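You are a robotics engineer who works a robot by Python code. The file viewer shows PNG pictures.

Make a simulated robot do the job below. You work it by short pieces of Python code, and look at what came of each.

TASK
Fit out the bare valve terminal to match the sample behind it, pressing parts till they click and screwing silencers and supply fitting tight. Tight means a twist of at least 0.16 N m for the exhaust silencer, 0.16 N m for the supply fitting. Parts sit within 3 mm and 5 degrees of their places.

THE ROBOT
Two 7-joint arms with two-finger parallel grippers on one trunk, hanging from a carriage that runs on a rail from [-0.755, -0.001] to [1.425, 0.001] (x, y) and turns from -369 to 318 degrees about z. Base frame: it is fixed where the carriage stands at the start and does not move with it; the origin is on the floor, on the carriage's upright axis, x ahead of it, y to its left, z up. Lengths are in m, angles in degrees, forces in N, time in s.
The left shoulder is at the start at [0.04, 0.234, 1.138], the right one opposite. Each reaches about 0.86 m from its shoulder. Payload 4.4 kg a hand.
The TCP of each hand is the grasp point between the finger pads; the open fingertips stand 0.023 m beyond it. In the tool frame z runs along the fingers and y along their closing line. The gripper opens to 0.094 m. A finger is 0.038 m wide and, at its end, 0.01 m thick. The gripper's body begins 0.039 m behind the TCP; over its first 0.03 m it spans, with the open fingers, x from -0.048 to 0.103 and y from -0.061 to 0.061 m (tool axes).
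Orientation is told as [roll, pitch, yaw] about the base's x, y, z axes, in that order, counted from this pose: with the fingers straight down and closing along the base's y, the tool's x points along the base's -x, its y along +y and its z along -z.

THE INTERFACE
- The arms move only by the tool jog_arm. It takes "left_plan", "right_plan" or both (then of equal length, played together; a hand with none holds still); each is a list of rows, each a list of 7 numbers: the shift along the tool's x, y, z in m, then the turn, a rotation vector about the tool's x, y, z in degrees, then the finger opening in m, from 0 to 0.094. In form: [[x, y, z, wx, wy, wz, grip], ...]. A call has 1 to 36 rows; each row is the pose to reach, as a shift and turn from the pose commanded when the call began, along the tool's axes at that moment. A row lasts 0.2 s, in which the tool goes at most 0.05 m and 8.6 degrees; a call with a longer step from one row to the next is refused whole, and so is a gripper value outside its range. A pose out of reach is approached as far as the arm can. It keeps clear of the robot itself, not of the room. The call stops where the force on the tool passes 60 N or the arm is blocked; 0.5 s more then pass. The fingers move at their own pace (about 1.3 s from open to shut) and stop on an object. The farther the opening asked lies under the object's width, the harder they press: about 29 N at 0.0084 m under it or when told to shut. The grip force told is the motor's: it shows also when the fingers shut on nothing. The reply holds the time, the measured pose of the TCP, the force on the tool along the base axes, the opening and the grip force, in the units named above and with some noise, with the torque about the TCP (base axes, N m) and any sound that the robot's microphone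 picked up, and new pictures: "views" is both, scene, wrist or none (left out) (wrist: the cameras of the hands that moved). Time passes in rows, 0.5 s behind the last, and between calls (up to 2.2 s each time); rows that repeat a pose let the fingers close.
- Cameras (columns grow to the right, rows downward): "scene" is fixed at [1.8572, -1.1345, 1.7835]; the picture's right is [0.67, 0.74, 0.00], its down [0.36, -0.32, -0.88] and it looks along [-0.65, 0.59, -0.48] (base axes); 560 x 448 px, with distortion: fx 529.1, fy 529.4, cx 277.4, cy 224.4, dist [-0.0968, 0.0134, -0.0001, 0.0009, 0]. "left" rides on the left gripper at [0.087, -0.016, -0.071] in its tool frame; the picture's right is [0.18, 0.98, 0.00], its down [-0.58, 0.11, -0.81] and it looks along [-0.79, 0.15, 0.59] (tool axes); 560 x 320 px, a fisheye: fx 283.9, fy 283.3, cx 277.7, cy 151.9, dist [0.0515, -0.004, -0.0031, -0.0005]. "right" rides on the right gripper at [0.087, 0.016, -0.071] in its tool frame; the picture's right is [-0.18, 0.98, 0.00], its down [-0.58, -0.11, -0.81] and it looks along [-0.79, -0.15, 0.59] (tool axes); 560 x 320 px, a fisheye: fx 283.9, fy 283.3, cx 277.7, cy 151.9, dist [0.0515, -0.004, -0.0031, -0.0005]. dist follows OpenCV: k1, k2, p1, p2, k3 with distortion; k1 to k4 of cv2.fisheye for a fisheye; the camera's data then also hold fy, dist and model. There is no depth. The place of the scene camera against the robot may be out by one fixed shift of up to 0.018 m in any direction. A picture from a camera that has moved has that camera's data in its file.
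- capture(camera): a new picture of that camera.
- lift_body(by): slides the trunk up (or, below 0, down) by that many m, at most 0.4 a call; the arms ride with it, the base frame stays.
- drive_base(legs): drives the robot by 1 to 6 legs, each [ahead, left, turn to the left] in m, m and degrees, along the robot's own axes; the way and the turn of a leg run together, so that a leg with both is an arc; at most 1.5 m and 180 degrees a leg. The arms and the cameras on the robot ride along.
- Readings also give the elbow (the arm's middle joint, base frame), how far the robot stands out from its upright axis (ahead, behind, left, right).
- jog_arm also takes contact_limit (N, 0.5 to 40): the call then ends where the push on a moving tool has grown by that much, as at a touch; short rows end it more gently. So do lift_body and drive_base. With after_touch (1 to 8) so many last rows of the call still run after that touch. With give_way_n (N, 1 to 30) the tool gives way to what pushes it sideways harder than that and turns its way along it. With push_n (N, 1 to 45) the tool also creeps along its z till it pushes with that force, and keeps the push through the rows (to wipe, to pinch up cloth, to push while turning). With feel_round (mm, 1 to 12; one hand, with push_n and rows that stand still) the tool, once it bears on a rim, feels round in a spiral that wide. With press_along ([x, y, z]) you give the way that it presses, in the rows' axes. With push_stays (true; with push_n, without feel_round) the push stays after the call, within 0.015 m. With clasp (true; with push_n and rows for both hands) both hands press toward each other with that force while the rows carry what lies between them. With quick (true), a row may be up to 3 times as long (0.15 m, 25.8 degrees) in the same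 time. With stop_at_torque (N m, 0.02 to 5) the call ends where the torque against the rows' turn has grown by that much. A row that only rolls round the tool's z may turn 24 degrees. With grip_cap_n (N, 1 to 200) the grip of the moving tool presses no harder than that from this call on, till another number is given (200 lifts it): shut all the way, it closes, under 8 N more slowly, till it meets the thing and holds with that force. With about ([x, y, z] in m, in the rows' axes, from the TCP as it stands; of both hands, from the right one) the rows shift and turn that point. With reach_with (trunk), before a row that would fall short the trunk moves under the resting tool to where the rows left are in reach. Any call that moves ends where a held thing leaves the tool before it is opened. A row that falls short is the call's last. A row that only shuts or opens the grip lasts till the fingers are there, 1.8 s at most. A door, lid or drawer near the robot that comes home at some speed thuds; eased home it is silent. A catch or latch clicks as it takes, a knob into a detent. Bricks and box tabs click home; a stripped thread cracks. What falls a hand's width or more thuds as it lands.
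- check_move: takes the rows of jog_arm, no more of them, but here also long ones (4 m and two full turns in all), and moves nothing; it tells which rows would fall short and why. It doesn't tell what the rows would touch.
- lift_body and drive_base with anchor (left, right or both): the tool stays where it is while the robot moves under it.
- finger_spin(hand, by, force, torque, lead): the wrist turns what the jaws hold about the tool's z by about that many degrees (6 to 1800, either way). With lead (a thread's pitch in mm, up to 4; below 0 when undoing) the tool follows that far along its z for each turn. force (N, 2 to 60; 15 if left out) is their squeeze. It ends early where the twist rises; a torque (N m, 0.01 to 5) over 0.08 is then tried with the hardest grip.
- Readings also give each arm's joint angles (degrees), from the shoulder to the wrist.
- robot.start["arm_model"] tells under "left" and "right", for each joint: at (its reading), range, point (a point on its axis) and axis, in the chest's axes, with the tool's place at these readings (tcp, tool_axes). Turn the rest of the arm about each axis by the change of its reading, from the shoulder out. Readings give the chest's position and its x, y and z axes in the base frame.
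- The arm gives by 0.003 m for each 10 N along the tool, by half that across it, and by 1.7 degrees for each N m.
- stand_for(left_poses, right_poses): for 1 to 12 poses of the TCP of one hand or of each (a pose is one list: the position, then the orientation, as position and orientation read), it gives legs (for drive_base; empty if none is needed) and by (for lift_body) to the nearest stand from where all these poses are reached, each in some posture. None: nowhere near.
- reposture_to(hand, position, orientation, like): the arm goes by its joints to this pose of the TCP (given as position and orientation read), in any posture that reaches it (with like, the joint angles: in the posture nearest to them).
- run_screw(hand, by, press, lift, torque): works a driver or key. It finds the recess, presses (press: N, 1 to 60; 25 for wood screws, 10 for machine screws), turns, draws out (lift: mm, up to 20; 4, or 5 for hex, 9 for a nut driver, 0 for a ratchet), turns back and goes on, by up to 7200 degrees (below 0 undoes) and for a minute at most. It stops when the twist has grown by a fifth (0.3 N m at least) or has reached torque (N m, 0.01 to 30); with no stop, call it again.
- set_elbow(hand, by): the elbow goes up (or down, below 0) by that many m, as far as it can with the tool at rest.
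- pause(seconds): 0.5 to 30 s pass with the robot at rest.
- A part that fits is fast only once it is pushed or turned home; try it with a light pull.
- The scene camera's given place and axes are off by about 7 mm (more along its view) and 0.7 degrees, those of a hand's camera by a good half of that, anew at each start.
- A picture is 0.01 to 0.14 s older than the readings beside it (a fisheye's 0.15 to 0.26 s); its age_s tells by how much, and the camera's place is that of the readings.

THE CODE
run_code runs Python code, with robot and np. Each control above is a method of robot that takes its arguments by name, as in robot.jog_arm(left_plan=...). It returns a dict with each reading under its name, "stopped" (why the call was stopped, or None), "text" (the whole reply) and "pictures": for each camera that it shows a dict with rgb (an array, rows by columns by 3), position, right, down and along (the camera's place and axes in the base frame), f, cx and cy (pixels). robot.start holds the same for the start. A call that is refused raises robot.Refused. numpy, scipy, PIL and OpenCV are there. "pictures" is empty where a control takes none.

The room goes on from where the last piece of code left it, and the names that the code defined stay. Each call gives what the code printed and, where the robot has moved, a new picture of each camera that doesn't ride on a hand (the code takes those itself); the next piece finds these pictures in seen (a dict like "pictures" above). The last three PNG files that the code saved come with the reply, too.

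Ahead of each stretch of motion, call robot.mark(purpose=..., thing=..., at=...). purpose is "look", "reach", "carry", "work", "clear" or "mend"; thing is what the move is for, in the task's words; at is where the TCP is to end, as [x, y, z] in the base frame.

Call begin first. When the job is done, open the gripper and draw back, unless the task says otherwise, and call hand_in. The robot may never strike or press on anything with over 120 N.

Request:
begin()

```text
The code runs in /workdir/runs/start0.
time_s: 0.0
left_position: [0.5552, 0.1458, 1.1985]
left_orientation: [0.0, -0.1, 0.1]
left_contact_force: [0.5, 0.4, -1.0]
left_ft_torque: [-0.01, 0.03, 0.01]
left_grip_width: 0.094
left_grasp_force: 0.1
left_joint angles: [101.5, 27.5, -71.0, 83.0, 98.0, -115.2, 58.9]
left_elbow: [0.3788, 0.3795, 1.2158]
right_position: [0.552, -0.3117, 1.1103]
right_orientation: [-0.1, -0.1, 0.0]
right_contact_force: [0.3, -0.7, 0.2]
right_ft_torque: [0.03, 0.01, -0.02]
right_grip_width: 0.0941
right_grasp_force: 0.0
right_joint angles: [86.6, 47.1, -62.4, 91.2, 88.0, -115.2, 43.1]
right_elbow: [0.3172, -0.4901, 1.1371]
trunk travel left (down, up): [-0.275, 0.495]
robot x, y, heading: [-0.0009, 0.0001, 0.1]
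stands out: [0.608, 0.094, 0.462, 0.571]
chest position: [0.0001, -0.0008, 1.137]
chest axes: [[1.0, 0.0, 0.0], [0.0, 1.0, 0.0], [0.0, 0.0, 1.0]]
at 0 s; pictures: scene
```

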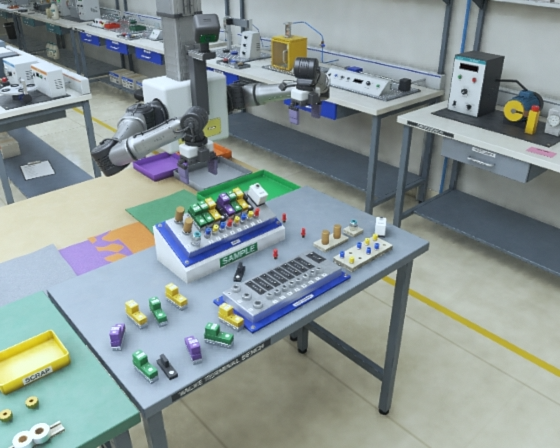

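```python
import numpy as np, cv2, json
from PIL import Image
print(robot.start.keys())
for k,v in robot.start.items():
    if k not in('pictures','text'): print(k, v)
print([m for m in dir(robot) if not m.startswith('_')])
P={}
for c in ['scene','left','right']:
    r=robot.capture(camera=c)
    P[c]=r['pictures'][c]
    print(c,{k:v for k,v in P[c].items() if k!='rgb'})
    Image.fromarray(P[c]['rgb']).resize((P[c]['rgb'].shape[1]*2,P[c]['rgb'].shape[0]*2),Image.LANCZOS).save(f'{c}.png')
```

```text
dict_keys(['stopped', 'text', 'time_s', 'left_position', 'left_orientation', 'left_contact_force', 'left_ft_torque', 'left_grip_width', 'left_grasp_force', 'left_joint angles', 'left_elbow', 'right_position', 'right_orientation', 'right_contact_force', 'right_ft_torque', 'right_grip_width', 'right_grasp_force', 'right_joint angles', 'right_elbow', 'trunk travel left (down, up)', 'robot x, y, heading', 'stands out', 'chest position', 'chest axes', 'pictures', 'arm_model'])
stopped None
time_s 0.0
left_position [0.5552, 0.1458, 1.1985]
left_orientation [0.0, -0.1, 0.1]
left_contact_force [0.5, 0.4, -1.0]
left_ft_torque [-0.01, 0.03, 0.01]
left_grip_width 0.094
left_grasp_force 0.1
left_joint angles [101.5, 27.5, -71.0, 83.0, 98.0, -115.2, 58.9]
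left_elbow [0.3788, 0.3795, 1.2158]
right_position [0.552, -0.3117, 1.1103]
right_orientation [-0.1, -0.1, 0.0]
right_contact_force [0.3, -0.7, 0.2]
right_ft_torque [0.03, 0.01, -0.02]
right_grip_width 0.0941
right_grasp_force 0.0
right_joint angles [86.6, 47.1, -62.4, 91.2, 88.0, -115.2, 43.1]
right_elbow [0.3172, -0.4901, 1.1371]
trunk travel left (down, up) [-0.275, 0.495]
robot x, y, heading [-0.0009, 0.0001, 0.1]
stands out [0.608, 0.094, 0.462, 0.571]
chest position [0.0001, -0.0008, 1.137]
chest axes [[1.0, 0.0, 0.0], [0.0, 1.0, 0.0], [0.0, 0.0, 1.0]]
arm_model {'left': {'at': [101.49, 27.52, -70.96, 82.96, 97.97, -115.17, 58.95], 'range': [[-66.0, 170.0], [-23.0, 147.0], [-147.0, 147.0], [2.0, 144.0], [-164.0, 164.0], [-115.0, 115.0], [-172.0, 172.0]], 'point': [[0.04, 0.1614, 0.0], [0.04, 0.2344, 0.0], [0.1376, 0.2863, 0.0199], [0.3768, 0.3812, 0.0789], [0.451, 0.3179, 0.1271], [0.5544, 0.1463, 0.2213], [0.5544, 0.1463, 0.1663]], 'axis': [[0.0, -1.0, 0.0], [-0.1993, 0.0, 0.9799], [-0.8691, -0.462, -0.1767], [0.336, -0.2893, -0.8963], [-0.4668, 0.7754, -0.4252], [-0.8567, -0.5158, 0.0], [0.0, 0.0, 1.0]], 'slides': [False, False, False, False, False, False, False], 'tcp': [0.5544, 0.1463, 0.0593], 'tool_axes': [[-1.0, 0.0, 0.0], [0.0, 1.0, 0.0], [0.0, 0.0, -1.0]]}, 'right': {'at': [86.59, 47.07, -62.37, 91.23, 87.96, -115.16, 43.13], 'range': [[-66.0, 170.0], [-23.0, 147.0], [-147.0, 147.0], [2.0, 144.0], [-164.0, 164.0], [-115.0, 115.0], [-172.0, 172.0]], 'point': [[0.04, -0.1614, 0.0], [0.04, -0.2343, 0.0], [0.1164, -0.3166, -0.0045], [0.3157, -0.4897, -0.0019], [0.4062, -0.4477, 0.0414], [0.5524, -0.3107, 0.1355], [0.5524, -0.3107, 0.0805]], 'axis': [[0.0, -1.0, 0.0], [-0.0595, 0.0, -0.9982], [0.6799, -0.7322, -0.0405], [-0.2862, -0.3158, 0.9046], [0.6604, 0.619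, 0.4251], [0.6836, -0.7299, 0.0008], [0.0004, -0.0007, -1.0]], 'slides': [False, False, False, False, False, False, False], 'tcp': [0.5525, -0.3108, -0.0265], 'tool_axes': [[-1.0, 0.0, -0.0004], [0.0, 1.0, -0.0007], [0.0004, -0.0007, -1.0]]}}
['Refused', 'start']
scene {'position': array([ 1.8572, -1.1345,  1.7835]), 'right': array([0.6698, 0.7425, 0.    ]), 'down': array([ 0.357 , -0.322 , -0.8768]), 'along': array([-0.6511,  0.5873, -0.4808]), 'f': 529.1, 'cx': 277.4, 'cy': 224.4, 'fy': 529.4, 'dist': array([-0.0968,  0.0134, -0.0001,  0.0009,  0.    ]), 'model': 'radial', 'age_s': 0.049}
left {'position': array([0.4697, 0.1308, 1.2676]), 'right': array([-1.823e-01,  9.832e-01,  3.000e-04]), 'down': array([0.5812, 0.1076, 0.8066]), 'along': array([ 0.7931,  0.1472, -0.5911]), 'f': 283.9, 'cx': 277.7, 'cy': 151.9, 'fy': 283.3, 'dist': array([ 0.0515, -0.004 , -0.0031, -0.0005]), 'model': 'fisheye', 'age_s': 0.214}
right {'position': array([ 0.467 , -0.2954,  1.1811]), 'right': array([1.829e-01, 9.831e-01, 2.000e-04]), 'down': array([ 0.5809, -0.1082,  0.8067]), 'along': array([ 0.7932, -0.1475, -0.591 ]), 'f': 283.9, 'cx': 277.7, 'cy': 151.9, 'fy': 283.3, 'dist': array([ 0.0515, -0.004 , -0.0031, -0.0005]), 'model': 'fisheye', 'age_s': 0.238}
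at 0 s; pictures: scene.png, left.png, right.png
```

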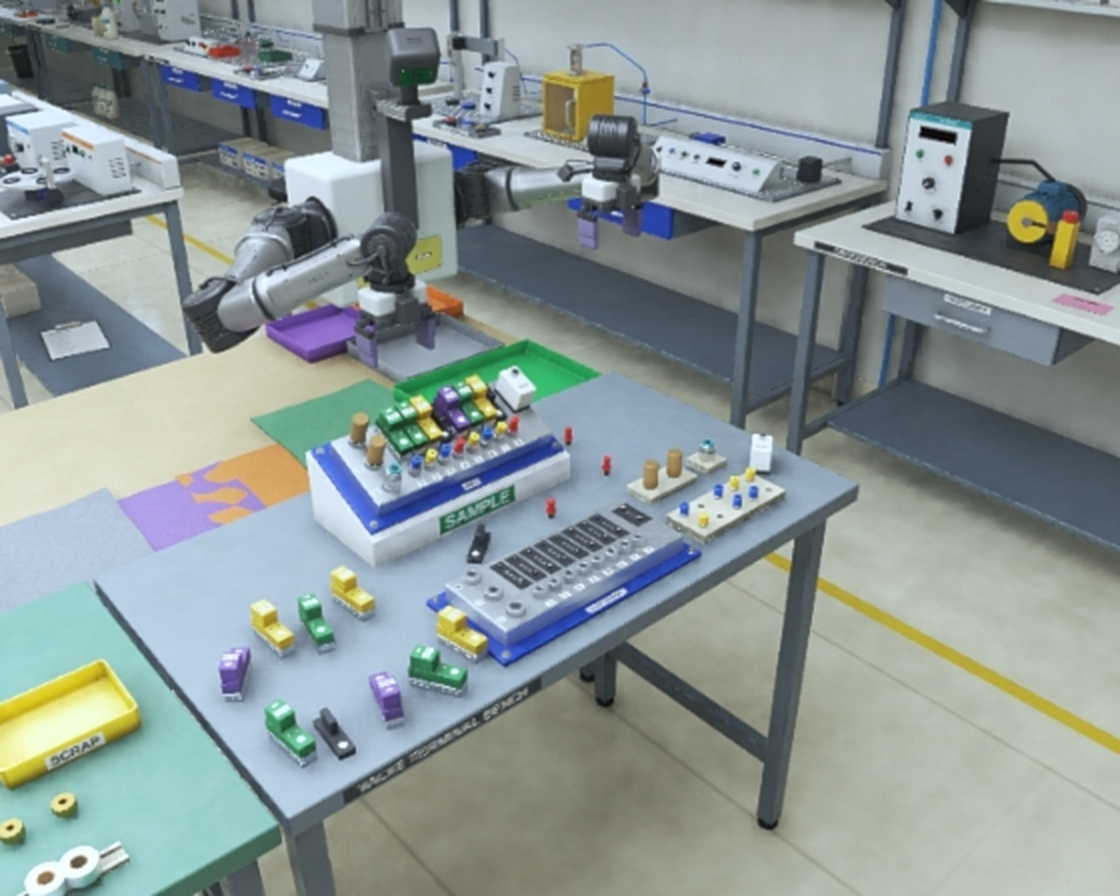

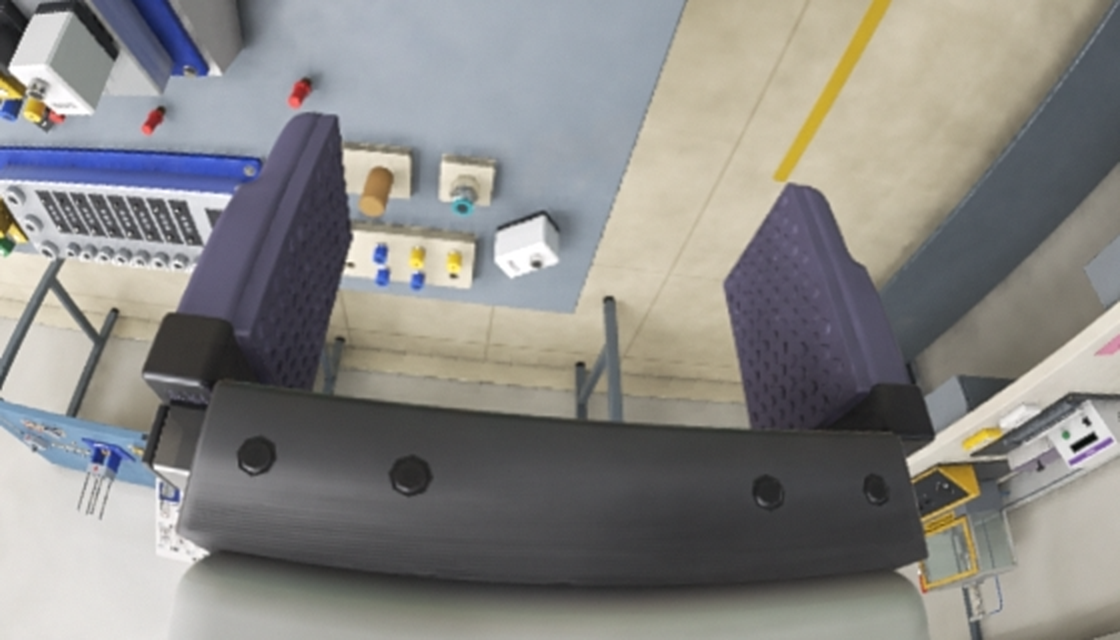

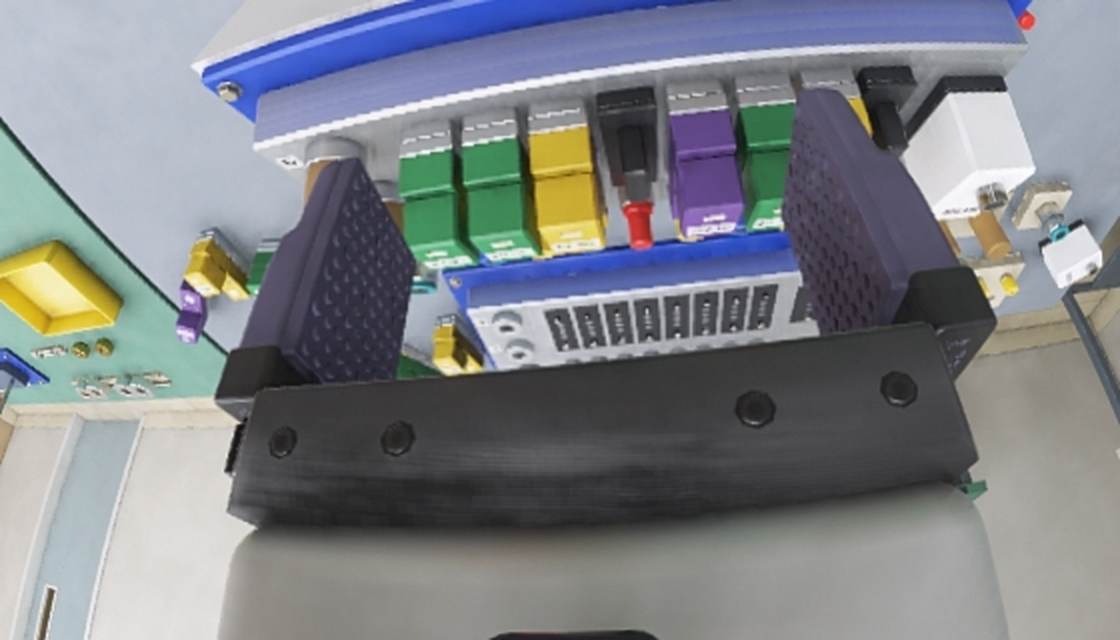

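```python
def cap(c,n=1):
    ims=[];p=None
    for i in range(n):
        p=robot.capture(camera=c)['pictures'][c]; ims.append(p['rgb'].astype(np.float32))
    p=dict(p); p['rgb']=np.clip(np.mean(ims,0),0,255).astype(np.uint8); return p
def crop(p,x0,y0,x1,y1,s,name,grid=None,rot=False):
    im=p['rgb'] if isinstance(p,dict) else p
    a=cv2.resize(im[y0:y1,x0:x1],None,fx=s,fy=s,interpolation=cv2.INTER_CUBIC)
    if grid:
        a=a.copy()
        for x in range((x0//grid+1)*grid,x1,grid):
            X=int((x-x0+0.5)*s); cv2.line(a,(X,0),(X,8),(255,0,255),1); cv2.putText(a,str(x),(X-10,20),0,0.4,(255,0,255),1)
        for y in range((y0//grid+1)*grid,y1,grid):
            Y=int((y-y0+0.5)*s); cv2.line(a,(0,Y),(8,Y),(255,0,255),1); cv2.putText(a,str(y),(10,Y+4),0,0.4,(255,0,255),1)
    if rot: a=a[::-1,::-1]
    Image.fromarray(a).save(name)
S0=cap('scene',12); L0=cap('left',8); R0=cap('right',8)
crop(S0,145,170,305,290,8,'a.png',10)
crop(S0,200,200,410,340,6,'b.png',10)
crop(S0,95,270,260,395,8,'c.png',10)
```

```text
at 0 s; pictures: a.png, b.png, c.png
```

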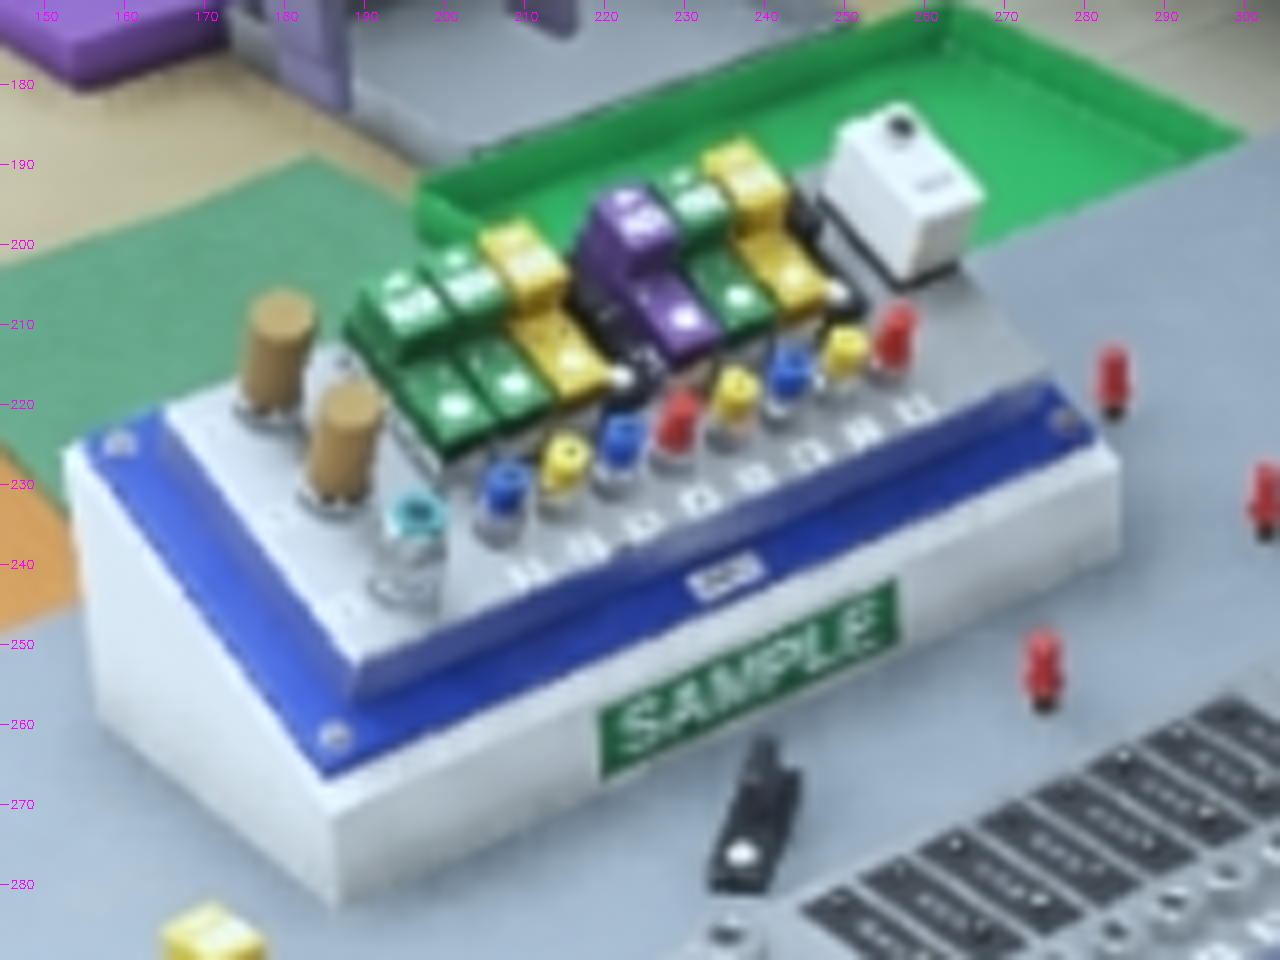

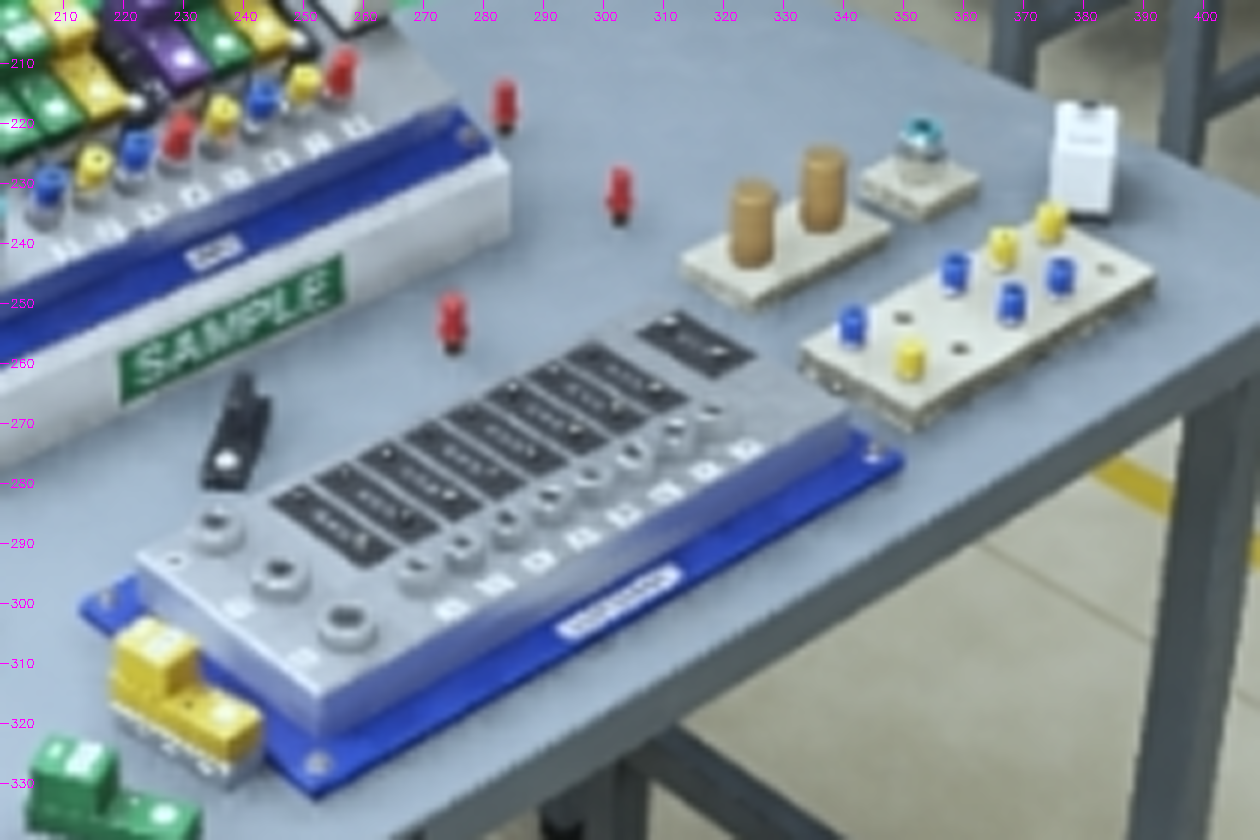

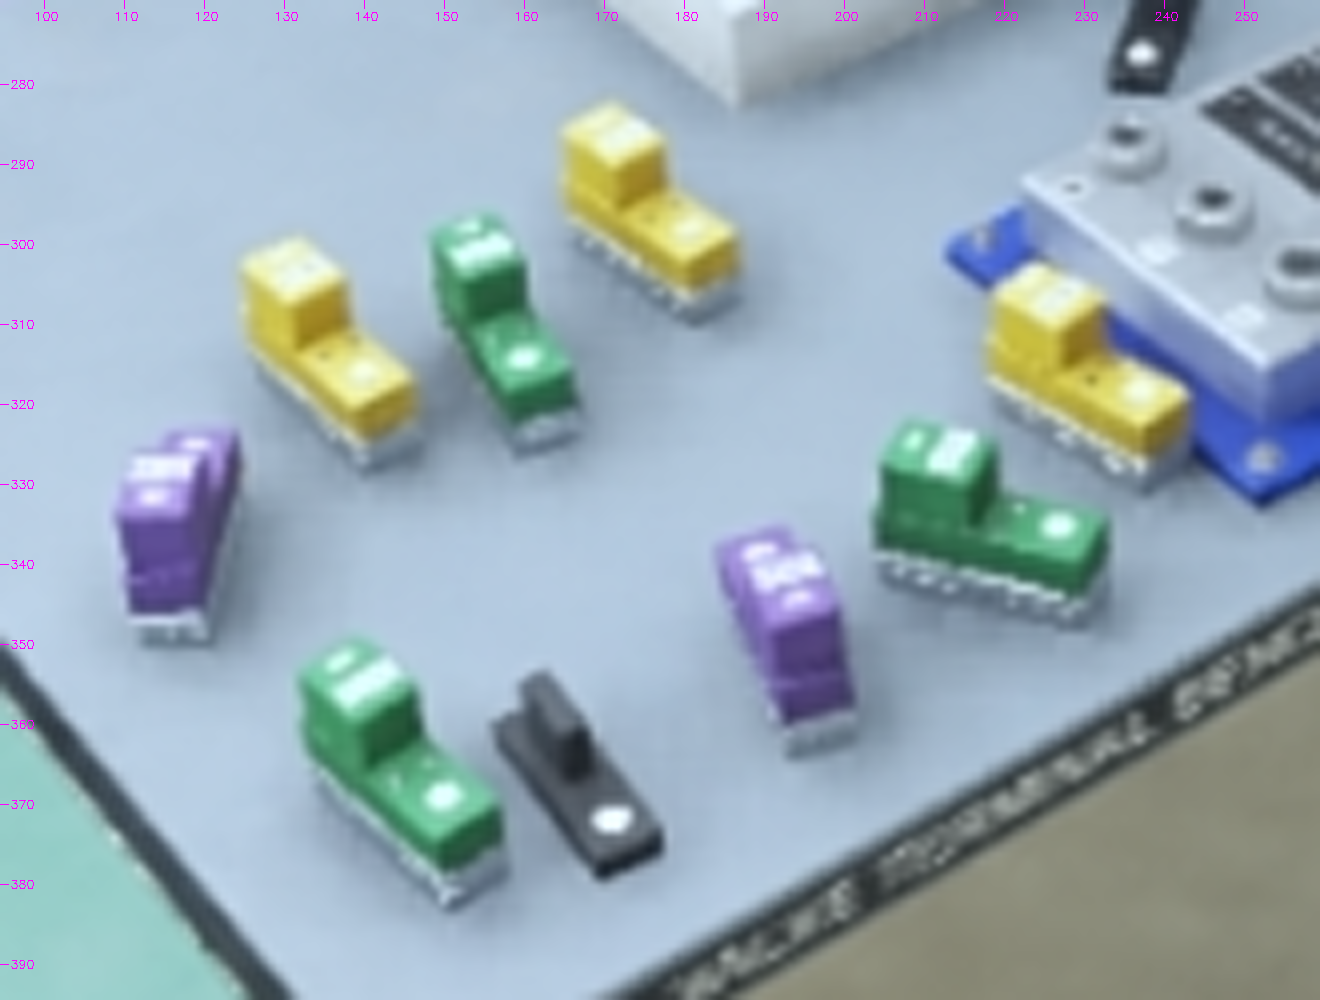

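```python
from scipy.spatial.transform import Rotation as Rot
def ray(p,u,v):
    K=np.array([[p['f'],0,p['cx']],[0,p['fy'],p['cy']],[0,0,1.]])
    pt=np.array([[[u,v]]],float)
    if p['model']=='fisheye':
        x=(u-p['cx'])/p['f']; y=(v-p['cy'])/p['fy']; td=np.hypot(x,y); t=td; k=p['dist']
        for i in range(20):
            t-= (t*(1+k[0]*t**2+k[1]*t**4+k[2]*t**6+k[3]*t**8)-td)/(1+3*k[0]*t**2+5*k[1]*t**4+7*k[2]*t**6+9*k[3]*t**8)
        s=np.sin(t)/max(td,1e-9); d=np.array([x*s,y*s,np.cos(t)])
    else:
        x,y=cv2.undistortPointsIter(pt,K,np.array(p['dist']),None,None,(3,100,1e-10))[0,0]; d=np.array([x,y,1.])
    d=d[0]*np.array(p['right'])+d[1]*np.array(p['down'])+d[2]*np.array(p['along'])
    return np.array(p['position']),d/np.linalg.norm(d)
def proj(p,X):
    X=np.asarray(X,float); d=X-np.array(p['position'])
    x=d@np.array(p['right']); y=d@np.array(p['down']); z=d@np.array(p['along']); k=p['dist']
    if p['model']=='fisheye':
        r=np.hypot(x,y); t=np.arctan2(r,z); td=t*(1+k[0]*t**2+k[1]*t**4+k[2]*t**6+k[3]*t**8); s=td/np.maximum(r,1e-12)
        return np.stack([p['f']*x*s+p['cx'],p['fy']*y*s+p['cy']],-1)
    x=x/z;y=y/z;r2=x*x+y*y;c=1+k[0]*r2+k[1]*r2**2+k[4]*r2**3
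    return np.stack([p['f']*(x*c+2*k[2]*x*y+k[3]*(r2+2*x*x))+p['cx'],p['fy']*(y*c+k[2]*(r2+2*y*y)+2*k[3]*x*y)+p['cy']],-1)
def onz(p,u,v,z):
    o,d=ray(p,u,v); return o+d*(z-o[2])/d[2]
def tri(*obs):
    A=np.zeros((3,3));b=np.zeros(3);rs=[]
    for p,u,v in obs:
        o,d=ray(p,u,v);M=np.eye(3)-np.outer(d,d);A+=M;b+=M@o;rs.append((o,M))
    X=np.linalg.solve(A,b); return X,[round(float(np.linalg.norm(M@(X-o)))*1000,1) for o,M in rs]
np.set_printoptions(precision=4,suppress=True,linewidth=160)
crop(L0,0,0,160,150,8,'a.png',10)
crop(L0,140,30,320,170,7,'b.png',10)
crop(R0,190,0,560,200,4,'c.png',10)
```

```text
at 0 s; pictures: a.png, b.png, c.png
```

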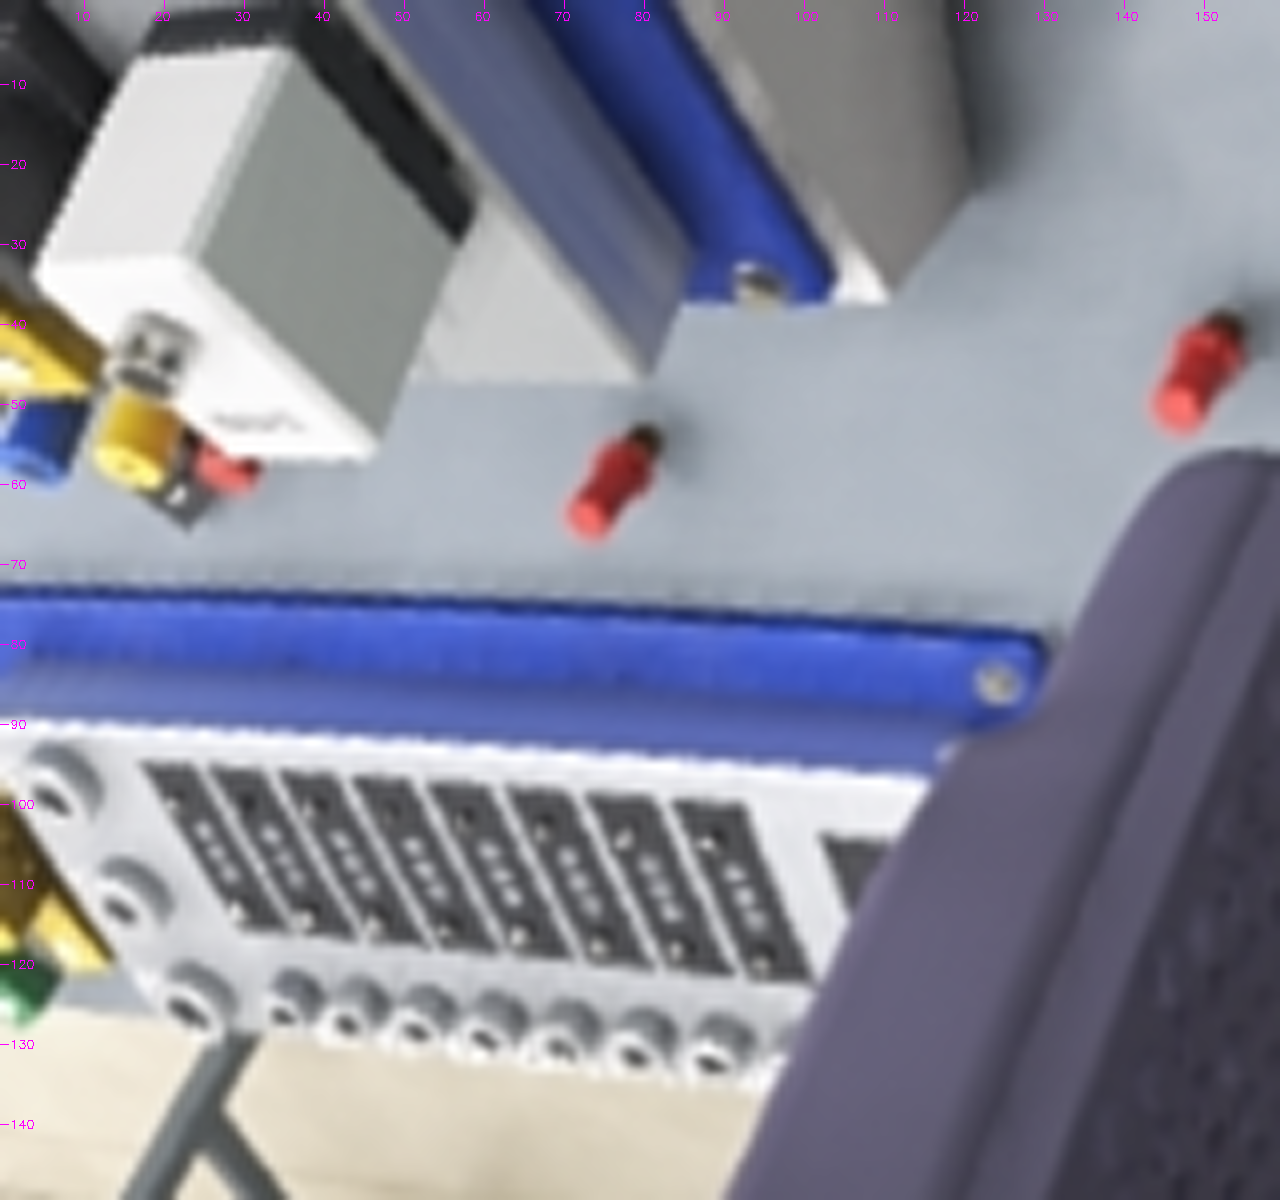

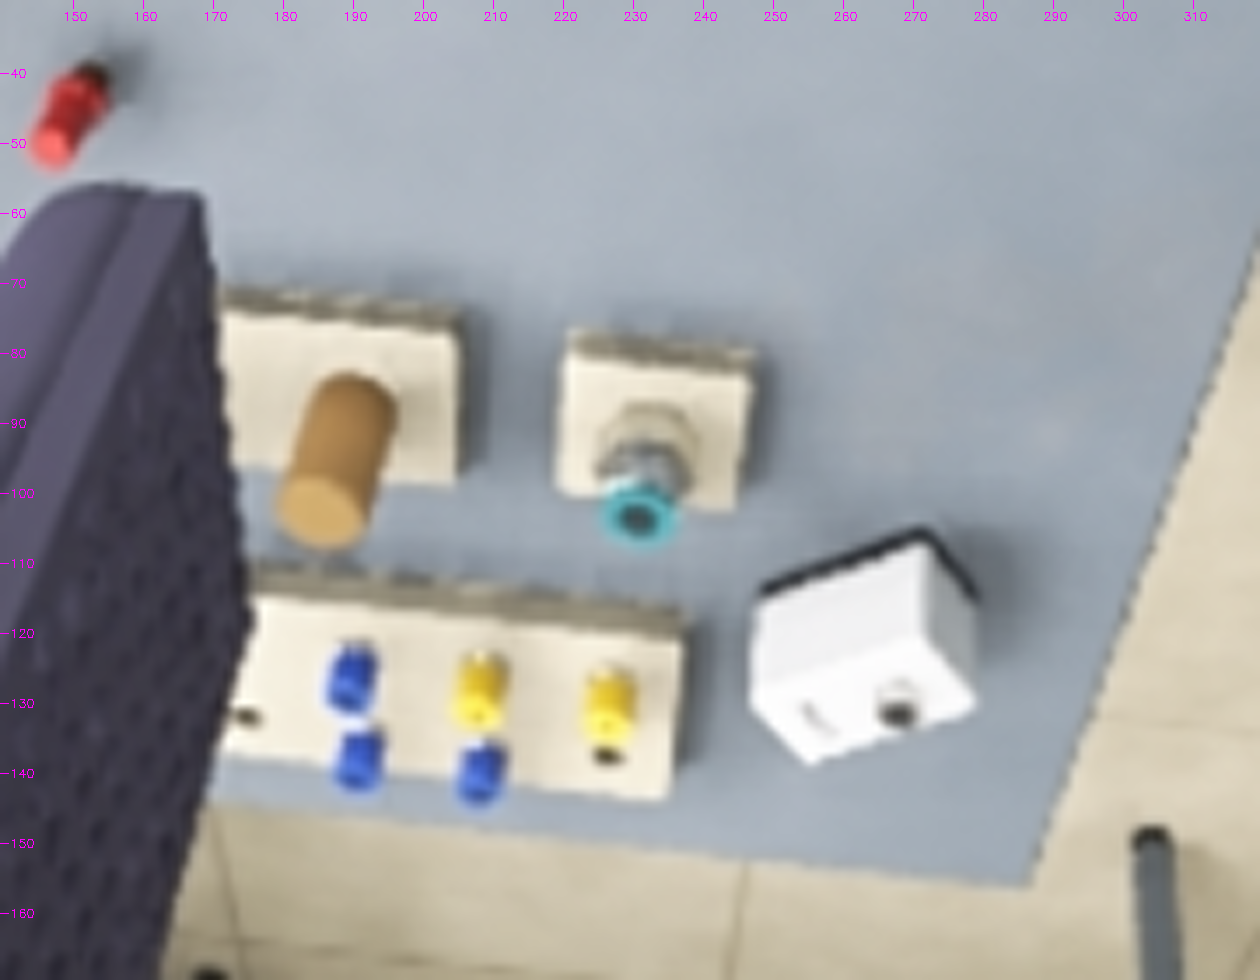

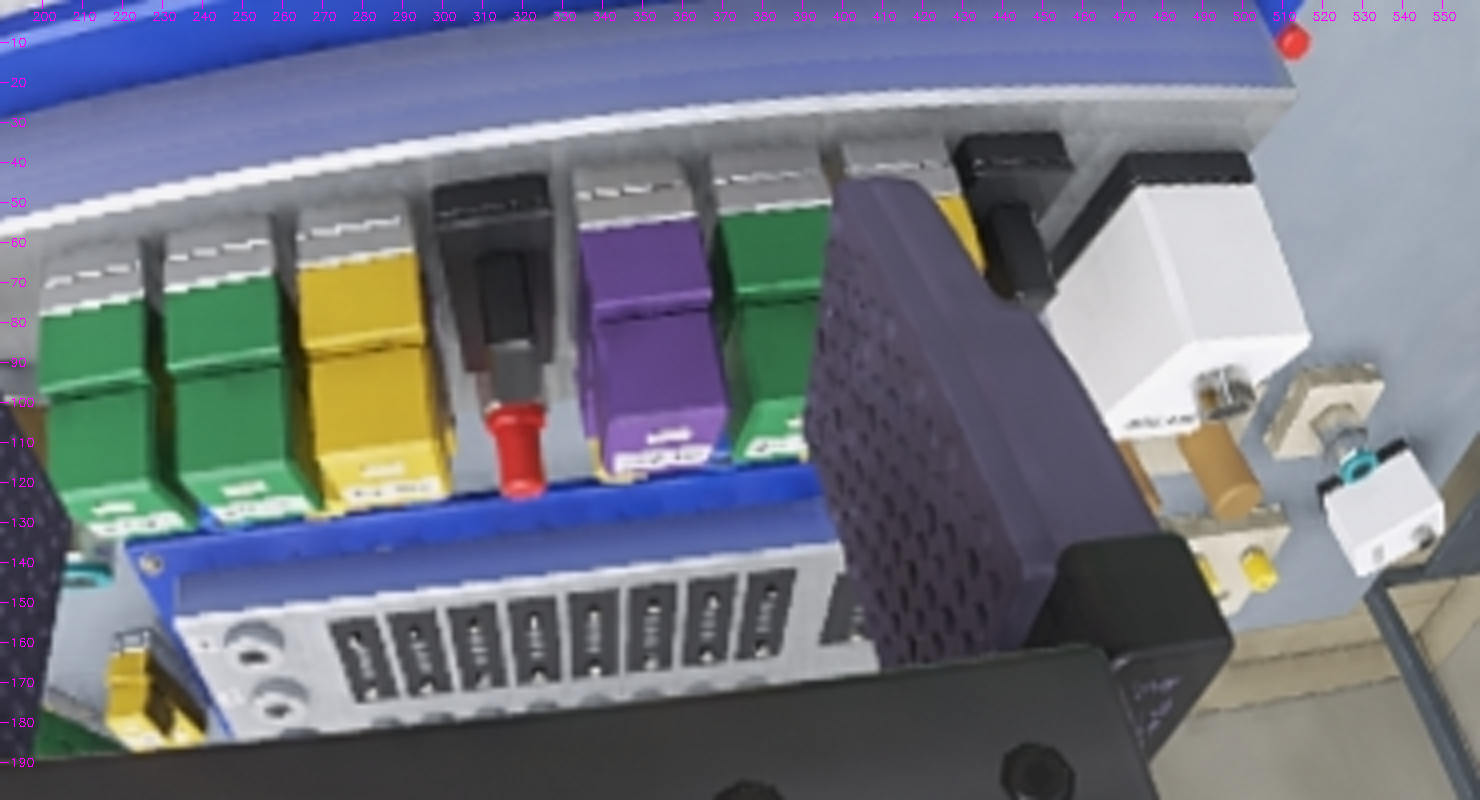

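```python
print('supply top',tri((S0,353,222.2),(L0,230.4,103.5),(R0,529,115.5)))
print('supply top LR',tri((L0,230.4,103.5),(R0,529,115.5)))
print('sil2 top',tri((S0,336.6,225.5),(L0,185.5,103),(R0,498.5,124.5)))
print('sil2 top LR',tri((L0,185.5,103),(R0,498.5,124.5)))
print('port back',tri((S0,235.5,286.5),(L0,5.8,99.3),(R0,252.5,163)))
print('port back LR',tri((L0,5.8,99.3),(R0,252.5,163)))
print('port mid',tri((S0,246,294.3),(L0,14.5,113),(R0,259,176.5)))
print('port mid LR',tri((L0,14.5,113),(R0,259,176.5)))
print('port front',tri((S0,257,302.3),(L0,22.8,125.7)))
print('table corner',tri((S0,429,243),(L0,286.5,156)))
print('conn top',tri((S0,381,216.5),(L0,267.7,131.2),(R0,546,135)))
print('sample conn top',tri((S0,257,185),(L0,18.5,46),(R0,496,100)))
print('plug',tri((S0,274.8,257.5),(L0,80,54.5)))
print('plug2',tri((S0,302.6,236),(L0,152.3,40.5)))
```

```text
supply top (array([0.8369, 0.1191, 0.8997]), [19.9, 7.9, 14.0])
supply top LR (array([0.8362, 0.1119, 0.8909]), [4.3, 4.3])
sil2 top (array([0.8338, 0.0376, 0.9148]), [20.4, 6.0, 15.5])
sil2 top LR (array([0.8372, 0.0307, 0.9025]), [3.3, 3.3])
port back (array([ 0.865 , -0.4067,  0.9083]), [6.3, 2.2, 8.1])
port back LR (array([ 0.8745, -0.4173,  0.8989]), [2.3, 2.3])
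port mid (array([ 0.9122, -0.4071,  0.9072]), [6.5, 1.3, 7.6])
port mid LR (array([ 0.9209, -0.4166,  0.8991]), [1.9, 1.9])
port front (array([ 0.9596, -0.403 ,  0.9084]), [2.6, 2.6])
table corner (array([1.0545, 0.2711, 0.8562]), [15.3, 15.3])
conn top (array([0.8934, 0.1983, 0.911 ]), [24.3, 10.9, 14.8])
sample conn top (array([ 0.6288, -0.1289,  1.0448]), [17.6, 1.3, 17.3])
plug (array([ 0.7752, -0.1772,  0.87  ]), [5.5, 5.5])
plug2 (array([ 0.7394, -0.0224,  0.8732]), [9.6, 9.6])
at 0 s; pictures: none, as the robot has not moved
```

```python
r=robot.capture(camera='right'); print({k:v for k,v in r.items() if k!='pictures'})
import time
t=time.time()
A=[robot.capture(camera='right') for i in range(10)]
print(time.time()-t)
print(np.array([a['pictures']['right']['position'] for a in A]))
print(np.array([a['pictures']['right']['along'] for a in A]))
for n,(u,v,z) in dict(Y1=(181,298,.89),Y2=(140,316,.89),Y3=(236.5,318.5,.89),G1=(160,314.3,.89),G2=(226.5,335.2,.89),G3=(150,369,.89),P1=(119,325,.89),P2=(189,338.3,.89),B1=(171,372,.87),B2=(237,276,.87),tc1=(47,291,.86),tc2=(143,411,.86),tc3=(429,243,.86),tc4=(303,186,.86),sfl=(186.5,282.5,.86),sbl=(156.5,260,.86),sfr=(284,238,.86)).items():
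    print(n,onz(S0,u,v,z))
```

```text
{'stopped': None, 'text': 'taken', 'taken': ''}
5.369866609573364
[[ 0.467  -0.2954  1.1811]
 [ 0.467  -0.2954  1.1811]
 [ 0.467  -0.2954  1.1811]
 [ 0.467  -0.2954  1.1811]
 [ 0.467  -0.2954  1.1811]
 [ 0.467  -0.2954  1.1811]
 [ 0.467  -0.2954  1.1811]
 [ 0.467  -0.2954  1.1811]
 [ 0.467  -0.2954  1.1811]
 [ 0.467  -0.2954  1.1811]]
[[ 0.7932 -0.1475 -0.591 ]
 [ 0.7932 -0.1475 -0.591 ]
 [ 0.7932 -0.1475 -0.591 ]
 [ 0.7932 -0.1475 -0.591 ]
 [ 0.7932 -0.1475 -0.591 ]
 [ 0.7932 -0.1475 -0.591 ]
 [ 0.7932 -0.1475 -0.591 ]
 [ 0.7932 -0.1475 -0.591 ]
 [ 0.7932 -0.1475 -0.591 ]
 [ 0.7932 -0.1475 -0.591 ]]
Y1 [ 0.7852 -0.5329  0.89  ]
Y2 [ 0.7799 -0.6607  0.89  ]
Y3 [ 0.9607 -0.4724  0.89  ]
G1 [ 0.8094 -0.6161  0.89  ]
G2 [ 0.9966 -0.5333  0.89  ]
G3 [ 0.9733 -0.7433  0.89  ]
P1 [ 0.7767 -0.7218  0.89  ]
P2 [ 0.9429 -0.6118  0.89  ]
B1 [ 0.9957 -0.7014  0.87  ]
B2 [ 0.7807 -0.3296  0.87  ]
tc1 [ 0.4517 -0.7991  0.86  ]
tc2 [ 1.0491 -0.8105  0.86  ]
tc3 [1.0541 0.2912 0.86  ]
tc4 [0.4302 0.297  0.86  ]
sfl [ 0.694 -0.457  0.86 ]
sbl [ 0.5219 -0.4595  0.86  ]
sfr [ 0.6947 -0.0551  0.86  ]
at 0 s; pictures: none, as the robot has not moved
```

```python
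R0m=np.diag([-1.,1,-1])
def Rof(rpy): return Rot.from_euler('xyz',rpy,degrees=True).as_matrix()@R0m
def rpyof(R): return Rot.from_matrix(R@R0m).as_euler('xyz',degrees=True)
o,d=ray(S0,228,137)
for y in (0.1,0.16,0.2): print(o+d*(y-o[1])/d[1])
o,d=ray(S0,143,80)
for y in (-0.1,-0.16,-0.2): print(o+d*(y-o[1])/d[1])
AM=robot.start['arm_model']
def fk(hand,q,chest,CA=np.eye(3)):
    m=AM[hand]; T=np.eye(4); pts=[]
    for i in range(7):
        p=np.array(m['point'][i]); a=np.array(m['axis'][i]); a/=np.linalg.norm(a)
        pts.append(T[:3,:3]@p+T[:3,3])
        R=Rot.from_rotvec(a*np.radians(q[i]-m['at'][i])).as_matrix()
        Ti=np.eye(4);Ti[:3,:3]=R;Ti[:3,3]=p-R@p; T=T@Ti
    tcp=T[:3,:3]@np.array(m['tcp'])+T[:3,3]; R=T[:3,:3]@np.array(m['tool_axes']).T
    return CA@tcp+chest,CA@R,np.array(pts)@CA.T+chest
from scipy.optimize import least_squares
def ik(hand,pos,R,chest,q0=None):
    m=AM[hand]; q0=np.array(m['at'] if q0 is None else q0); lo,hi=np.array(m['range']).T
    def f(q):
        p,Rr,_=fk(hand,q,chest); return np.r_[(p-pos)*1000,Rot.from_matrix(Rr@R.T).as_rotvec()*300,(q-q0)[:6]*0.01]
    s=least_squares(f,np.clip(q0,lo+.1,hi-.1),bounds=(lo,hi)); return s.x,np.linalg.norm(s.fun[:6]),fk(hand,s.x,chest)[2][3]
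for ch in ([0.38,0,1.307],[0.33,0,1.307]):
  for pos in ([.9,-.4,.92],[.97,-.75,.9],[.78,-.72,.9],[.9,.2,.9],[.95,.1,.9],[.74,-.02,.89],[.9,-.25,1.05]):
    q,e,el=ik('right',np.array(pos),Rof([0,0,0]),np.array(ch)); print(pos,q.round(0),round(e,2),el)
```

```text
[0.186  0.1    1.0582]
[0.1048 0.16   1.0229]
[0.0507 0.2    0.9994]
[-0.1105 -0.1     1.2753]
[ 0.0036 -0.16    1.3047]
[ 0.0797 -0.2     1.3244]
[0.9, -0.4, 0.92] [ 54.  56. -73.  86.  71. -75.  30.] 0.0 [ 0.6138 -0.5281  1.1752]
[0.97, -0.75, 0.9] [ 61.  44. -50.  10.  67. -67. -38.] 80.32 [ 0.68   -0.4781  1.1877]
[0.78, -0.72, 0.9] [ 44.  73. -72.  54.  95. -62. -22.] 0.0 [ 0.5248 -0.583   1.214 ]
[0.9, 0.2, 0.9] [ 63. -23. -90.  34.  67. -75.  60.] 3.82 [ 0.7161 -0.0593  1.1556]
[0.95, 0.1, 0.9] [ 63. -10. -84.  44.  63. -78.  55.] 0.0 [ 0.7452 -0.1418  1.1429]
[0.74, -0.02, 0.89] [ 52.  22. -91. 108.  52. -88.  88.] 0.0 [ 0.7033 -0.3432  1.0854]
[0.9, -0.25, 1.05] [ 65.  47. -71. 102.  74. -94.  52.] 0.0 [ 0.6759 -0.488   1.2002]
[0.9, -0.4, 0.92] [ 56.  49. -71.  73.  71. -77.  23.] 0.0 [ 0.5992 -0.4968  1.1663]
[0.97, -0.75, 0.9] [ 63.  42. -50.  10.  65. -65. -35.] 112.13 [ 0.6412 -0.4674  1.1915]
[0.78, -0.72, 0.9] [ 48.  62. -65.  39.  89. -68. -27.] 0.0 [ 0.5269 -0.5533  1.1851]
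[0.9, 0.2, 0.9] [ 65. -23. -90.  28.  70. -72.  54.] 30.28 [ 0.6713 -0.0593  1.1663]
[0.95, 0.1, 0.9] [ 67. -23. -87.  11.  73. -71.  36.] 8.91 [ 0.6762 -0.0593  1.1771]
[0.74, -0.02, 0.89] [ 54.  20. -88. 100.  55. -86.  81.] 0.0 [ 0.6626 -0.335   1.0938]
[0.9, -0.25, 1.05] [ 67.  42. -71.  90.  73. -93.  45.] 0.0 [ 0.6504 -0.4611  1.2014]
at 0 s; pictures: none, as the robot has not moved
```

```python
for ch in ([0.5,0,1.32],[0.55,0,1.32]):
  for pos in ([.9,-.4,.92],[.96,-.15,.92],[.97,-.75,.9],[.78,-.72,.9],[.9,.2,.9],[.95,.1,.9],[.74,-.02,.89],[.66,-.05,.89],[.78,-.33,.89],[.9,-.25,1.05]):
    q,e,el=ik('right',np.array(pos),Rof([0,0,0]),np.array(ch)); print(pos,q.round(0),round(e,2),el)
  print()
for pos in ([.9,-.4,.92],[.96,-.37,.92],[.96,-.15,.92],[.9,.2,.9],[.95,.1,.9],[.74,-.02,.89],[.66,-.05,.89]):
    q,e,el=ik('left',np.array(pos),Rof([0,0,0]),np.array([.55,0,1.32])); print(pos,q.round(0),round(e,2),el)
print('plug3',onz(S0,283.5,221,0.86))
```

```text
[0.9, -0.4, 0.92] [ 49.  70. -81. 108.  67. -67.  42.] 0.0 [ 0.6617 -0.5758  1.2208]
[0.96, -0.15, 0.92] [ 54.  36. -81. 102.  59. -83.  65.] 0.0 [ 0.8016 -0.4311  1.1354]
[0.97, -0.75, 0.9] [ 55.  50. -53.  10.  77. -69. -44.] 14.66 [ 0.7645 -0.5036  1.1845]
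[0.78, -0.72, 0.9] [ 48.  88. -95.  73. 106. -45. -21.] 0.0 [ 0.5717 -0.6074  1.2876]
[0.9, 0.2, 0.9] [ 56. -14. -93.  66.  57. -83.  83.] 0.0 [ 0.8354 -0.1152  1.1205]
[0.95, 0.1, 0.9] [ 57.   1. -89.  77.  58. -83.  77.] 0.0 [ 0.8545 -0.2081  1.116 ]
[0.74, -0.02, 0.89] [  47.   21. -100.  122.   42.  -91.  104.] 0.0 [ 0.7988 -0.3412  1.0694]
[0.66, -0.05, 0.89] [  43.   23. -109.  132.   34.  -94.  113.] 0.0 [ 0.774  -0.3565  1.0525]
[0.78, -0.33, 0.89] [ 42.  71. -90. 127.  47. -65.  65.] 0.0 [ 0.6391 -0.5796  1.2095]
[0.9, -0.25, 1.05] [ 60.  58. -74. 126.  72. -91.  66.] 0.0 [ 0.7397 -0.535   1.2154]

[0.9, -0.4, 0.92] [ 48.  75. -85. 116.  63. -64.  47.] 0.0 [ 0.6845 -0.589   1.2394]
[0.96, -0.15, 0.92] [ 52.  39. -83. 111.  56. -84.  72.] 0.0 [ 0.8355 -0.4482  1.1323]
[0.97, -0.75, 0.9] [ 46.  62. -63.  32.  91. -67. -35.] 0.0 [ 0.7436 -0.5518  1.1903]
[0.78, -0.72, 0.9] [  53.   93. -105.   79.  107.  -40.  -23.] 0.0 [ 0.5935 -0.6099  1.3071]
[0.9, 0.2, 0.9] [ 55. -12. -95.  75.  56. -85.  91.] 0.0 [ 0.8806 -0.123   1.1093]
[0.95, 0.1, 0.9] [ 55.   3. -91.  86.  55. -85.  85.] 0.0 [ 0.8983 -0.22    1.1055]
[0.74, -0.02, 0.89] [  45.   20. -105.  126.   38.  -93.  111.] 0.0 [ 0.8405 -0.3311  1.0571]
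[0.66, -0.05, 0.89] [  41.   20. -115.  134.   29.  -97.  121.] 0.0 [ 0.815  -0.3376  1.0372]
[0.78, -0.33, 0.89] [ 40.  75. -95. 132.  40. -63.  71.] 0.0 [ 0.6693 -0.5878  1.2201]
[0.9, -0.25, 1.05] [ 59.  62. -76. 135.  70. -90.  72.] 0.0 [ 0.7688 -0.5495  1.2203]

[0.9, -0.4, 0.92] [ 52. -23. -90.  65.  51. -78.  88.] 120.01 [0.8516 0.0593 1.1148]
[0.96, -0.37, 0.92] [ 57. -23. -90.  58.  56. -76.  83.] 102.12 [0.8677 0.0593 1.1372]
[0.96, -0.15, 0.92] [ 64.  -6. -98.  78.  65. -80.  88.] 0.0 [0.9194 0.1669 1.1522]
[0.9, 0.2, 0.9] [ 56.  49. -97. 120.  53. -75.  78.] 0.0 [0.8109 0.4968 1.1666]
[0.95, 0.1, 0.9] [ 59.  32. -96. 108.  57. -78.  81.] 0.0 [0.8746 0.4071 1.1457]
[0.74, -0.02, 0.89] [  54.   10. -114.  122.   45.  -87.  121.] 0.0 [0.8869 0.2695 1.0923]
[0.66, -0.05, 0.89] [  52.   -2. -121.  122.   43.  -90.  135.] 0.0 [0.8733 0.1968 1.076 ]
plug3 [0.6023 0.0276 0.86  ]
at 0 s; pictures: none, as the robot has not moved
```

```python
LOG=[]
def show(r,keys=('right_position','right_orientation','right_contact_force','right_ft_torque','right_grip_width','right_grasp_force','right_joint angles','right_elbow')):
    LOG.append({k:v for k,v in r.items() if k!='pictures'})
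    print('stopped:',r['stopped'],'t',r.get('time_s'))
    print('; '.join(f"{k[6:]}={r[k]}" for k in keys if k in r))
    ex={k:v for k,v in r.items() if k not in robot.start and k!='pictures'}
    if ex: print('EXTRA',ex)
robot.mark(purpose='reach',thing='bare valve terminal',at=[1.10,-0.31,1.29])
r=robot.lift_body(by=0.18); show(r); print(r['text'])
L1=cap('left',4); R1=cap('right',4)
r=robot.drive_base(legs=[[0.55,0,0]]); show(r); print(r['text'])
R2=cap('right',2); L2=cap('left',2)
for p in (L1,R1,L2,R2): print(p['position'],p['along'],p['right'])
crop(R1,0,0,560,320,2,'a.png',20); crop(R2,0,0,560,320,2,'b.png',20)
```

```text
stopped: None t 2.8
position=[0.5521, -0.3109, 1.29]; orientation=[-0.1, -0.1, 0.0]; contact_force=[-0.7, -0.4, 0.6]; ft_torque=[0.01, 0.03, 0.02]; grip_width=0.0941; grasp_force=0.0; joint angles=[86.2, 47.1, -62.2, 91.4, 87.7, -115.1, 43.1]; elbow=[0.3171, -0.4895, 1.3177]
time_s: 2.8
left_position: [0.5544, 0.146, 1.3769]
left_orientation: [0.0, -0.1, 0.1]
left_contact_force: [0.2, 0.3, -0.2]
left_ft_torque: [-0.01, 0.0, 0.01]
left_grip_width: 0.094
left_grasp_force: 0.0
left_joint angles: [101.1, 27.6, -70.7, 83.2, 97.7, -115.2, 59.1]
left_elbow: [0.3781, 0.3796, 1.3953]
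right_position: [0.5521, -0.3109, 1.29]
right_orientation: [-0.1, -0.1, 0.0]
right_contact_force: [-0.7, -0.4, 0.6]
right_ft_torque: [0.01, 0.03, 0.02]
right_grip_width: 0.0941
right_grasp_force: 0.0
right_joint angles: [86.2, 47.1, -62.2, 91.4, 87.7, -115.1, 43.1]
right_elbow: [0.3171, -0.4895, 1.3177]
trunk travel left (down, up): [-0.455, 0.315]
robot x, y, heading: [-0.0009, 0.0001, 0.1]
stands out: [0.608, 0.094, 0.462, 0.572]
chest position: [-0.0003, -0.0005, 1.32]
chest axes: [[1.0, 0.0, -0.0002], [0.0, 1.0, 0.0], [0.0002, 0.0, 1.0]]
stopped: None t 5.8
position=[1.1036, -0.3133, 1.2926]; orientation=[-0.1, -0.1, -0.2]; contact_force=[0.5, -0.4, -1.0]; ft_torque=[0.04, 0.0, -0.03]; grip_width=0.0941; grasp_force=0.1; joint angles=[86.3, 47.0, -62.2, 91.3, 87.8, -115.1, 43.1]; elbow=[0.8669, -0.4915, 1.3146]
time_s: 5.8
left_position: [1.1062, 0.1451, 1.3783]
left_orientation: [0.0, -0.1, -0.2]
left_contact_force: [-0.3, 0.3, 0.1]
left_ft_torque: [0.01, 0.03, -0.07]
left_grip_width: 0.094
left_grasp_force: 0.1
left_joint angles: [101.2, 27.5, -70.7, 83.1, 97.8, -115.2, 59.0]
left_elbow: [0.9286, 0.3788, 1.3961]
right_position: [1.1036, -0.3133, 1.2926]
right_orientation: [-0.1, -0.1, -0.2]
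right_contact_force: [0.5, -0.4, -1.0]
right_ft_torque: [0.04, 0.0, -0.03]
right_grip_width: 0.0941
right_grasp_force: 0.1
right_joint angles: [86.3, 47.0, -62.2, 91.3, 87.8, -115.1, 43.1]
right_elbow: [0.8669, -0.4915, 1.3146]
trunk travel left (down, up): [-0.457, 0.313]
robot x, y, heading: [0.5503, 0.0016, -0.5]
stands out: [0.609, 0.094, 0.462, 0.571]
chest position: [0.5516, -0.0003, 1.3201]
chest axes: [[1.0, -0.003, 0.0011], [0.003, 1.0, 0.0], [-0.0011, 0.0, 1.0]]
[0.4693 0.1299 1.4466] [ 0.7918  0.1495 -0.5921] [-0.185   0.9827  0.0007]
[ 0.4651 -0.2938  1.3627] [ 0.7928 -0.1512 -0.5904] [ 0.1861  0.9825 -0.0016]
[1.0214 0.128  1.448 ] [ 0.7932  0.1469 -0.5911] [-0.1815  0.9833  0.0008]
[ 1.0178 -0.2954  1.3639] [ 0.792  -0.1514 -0.5914] [0.188  0.9821 0.0004]
at 6 s; pictures: scene, a.png, b.png
```

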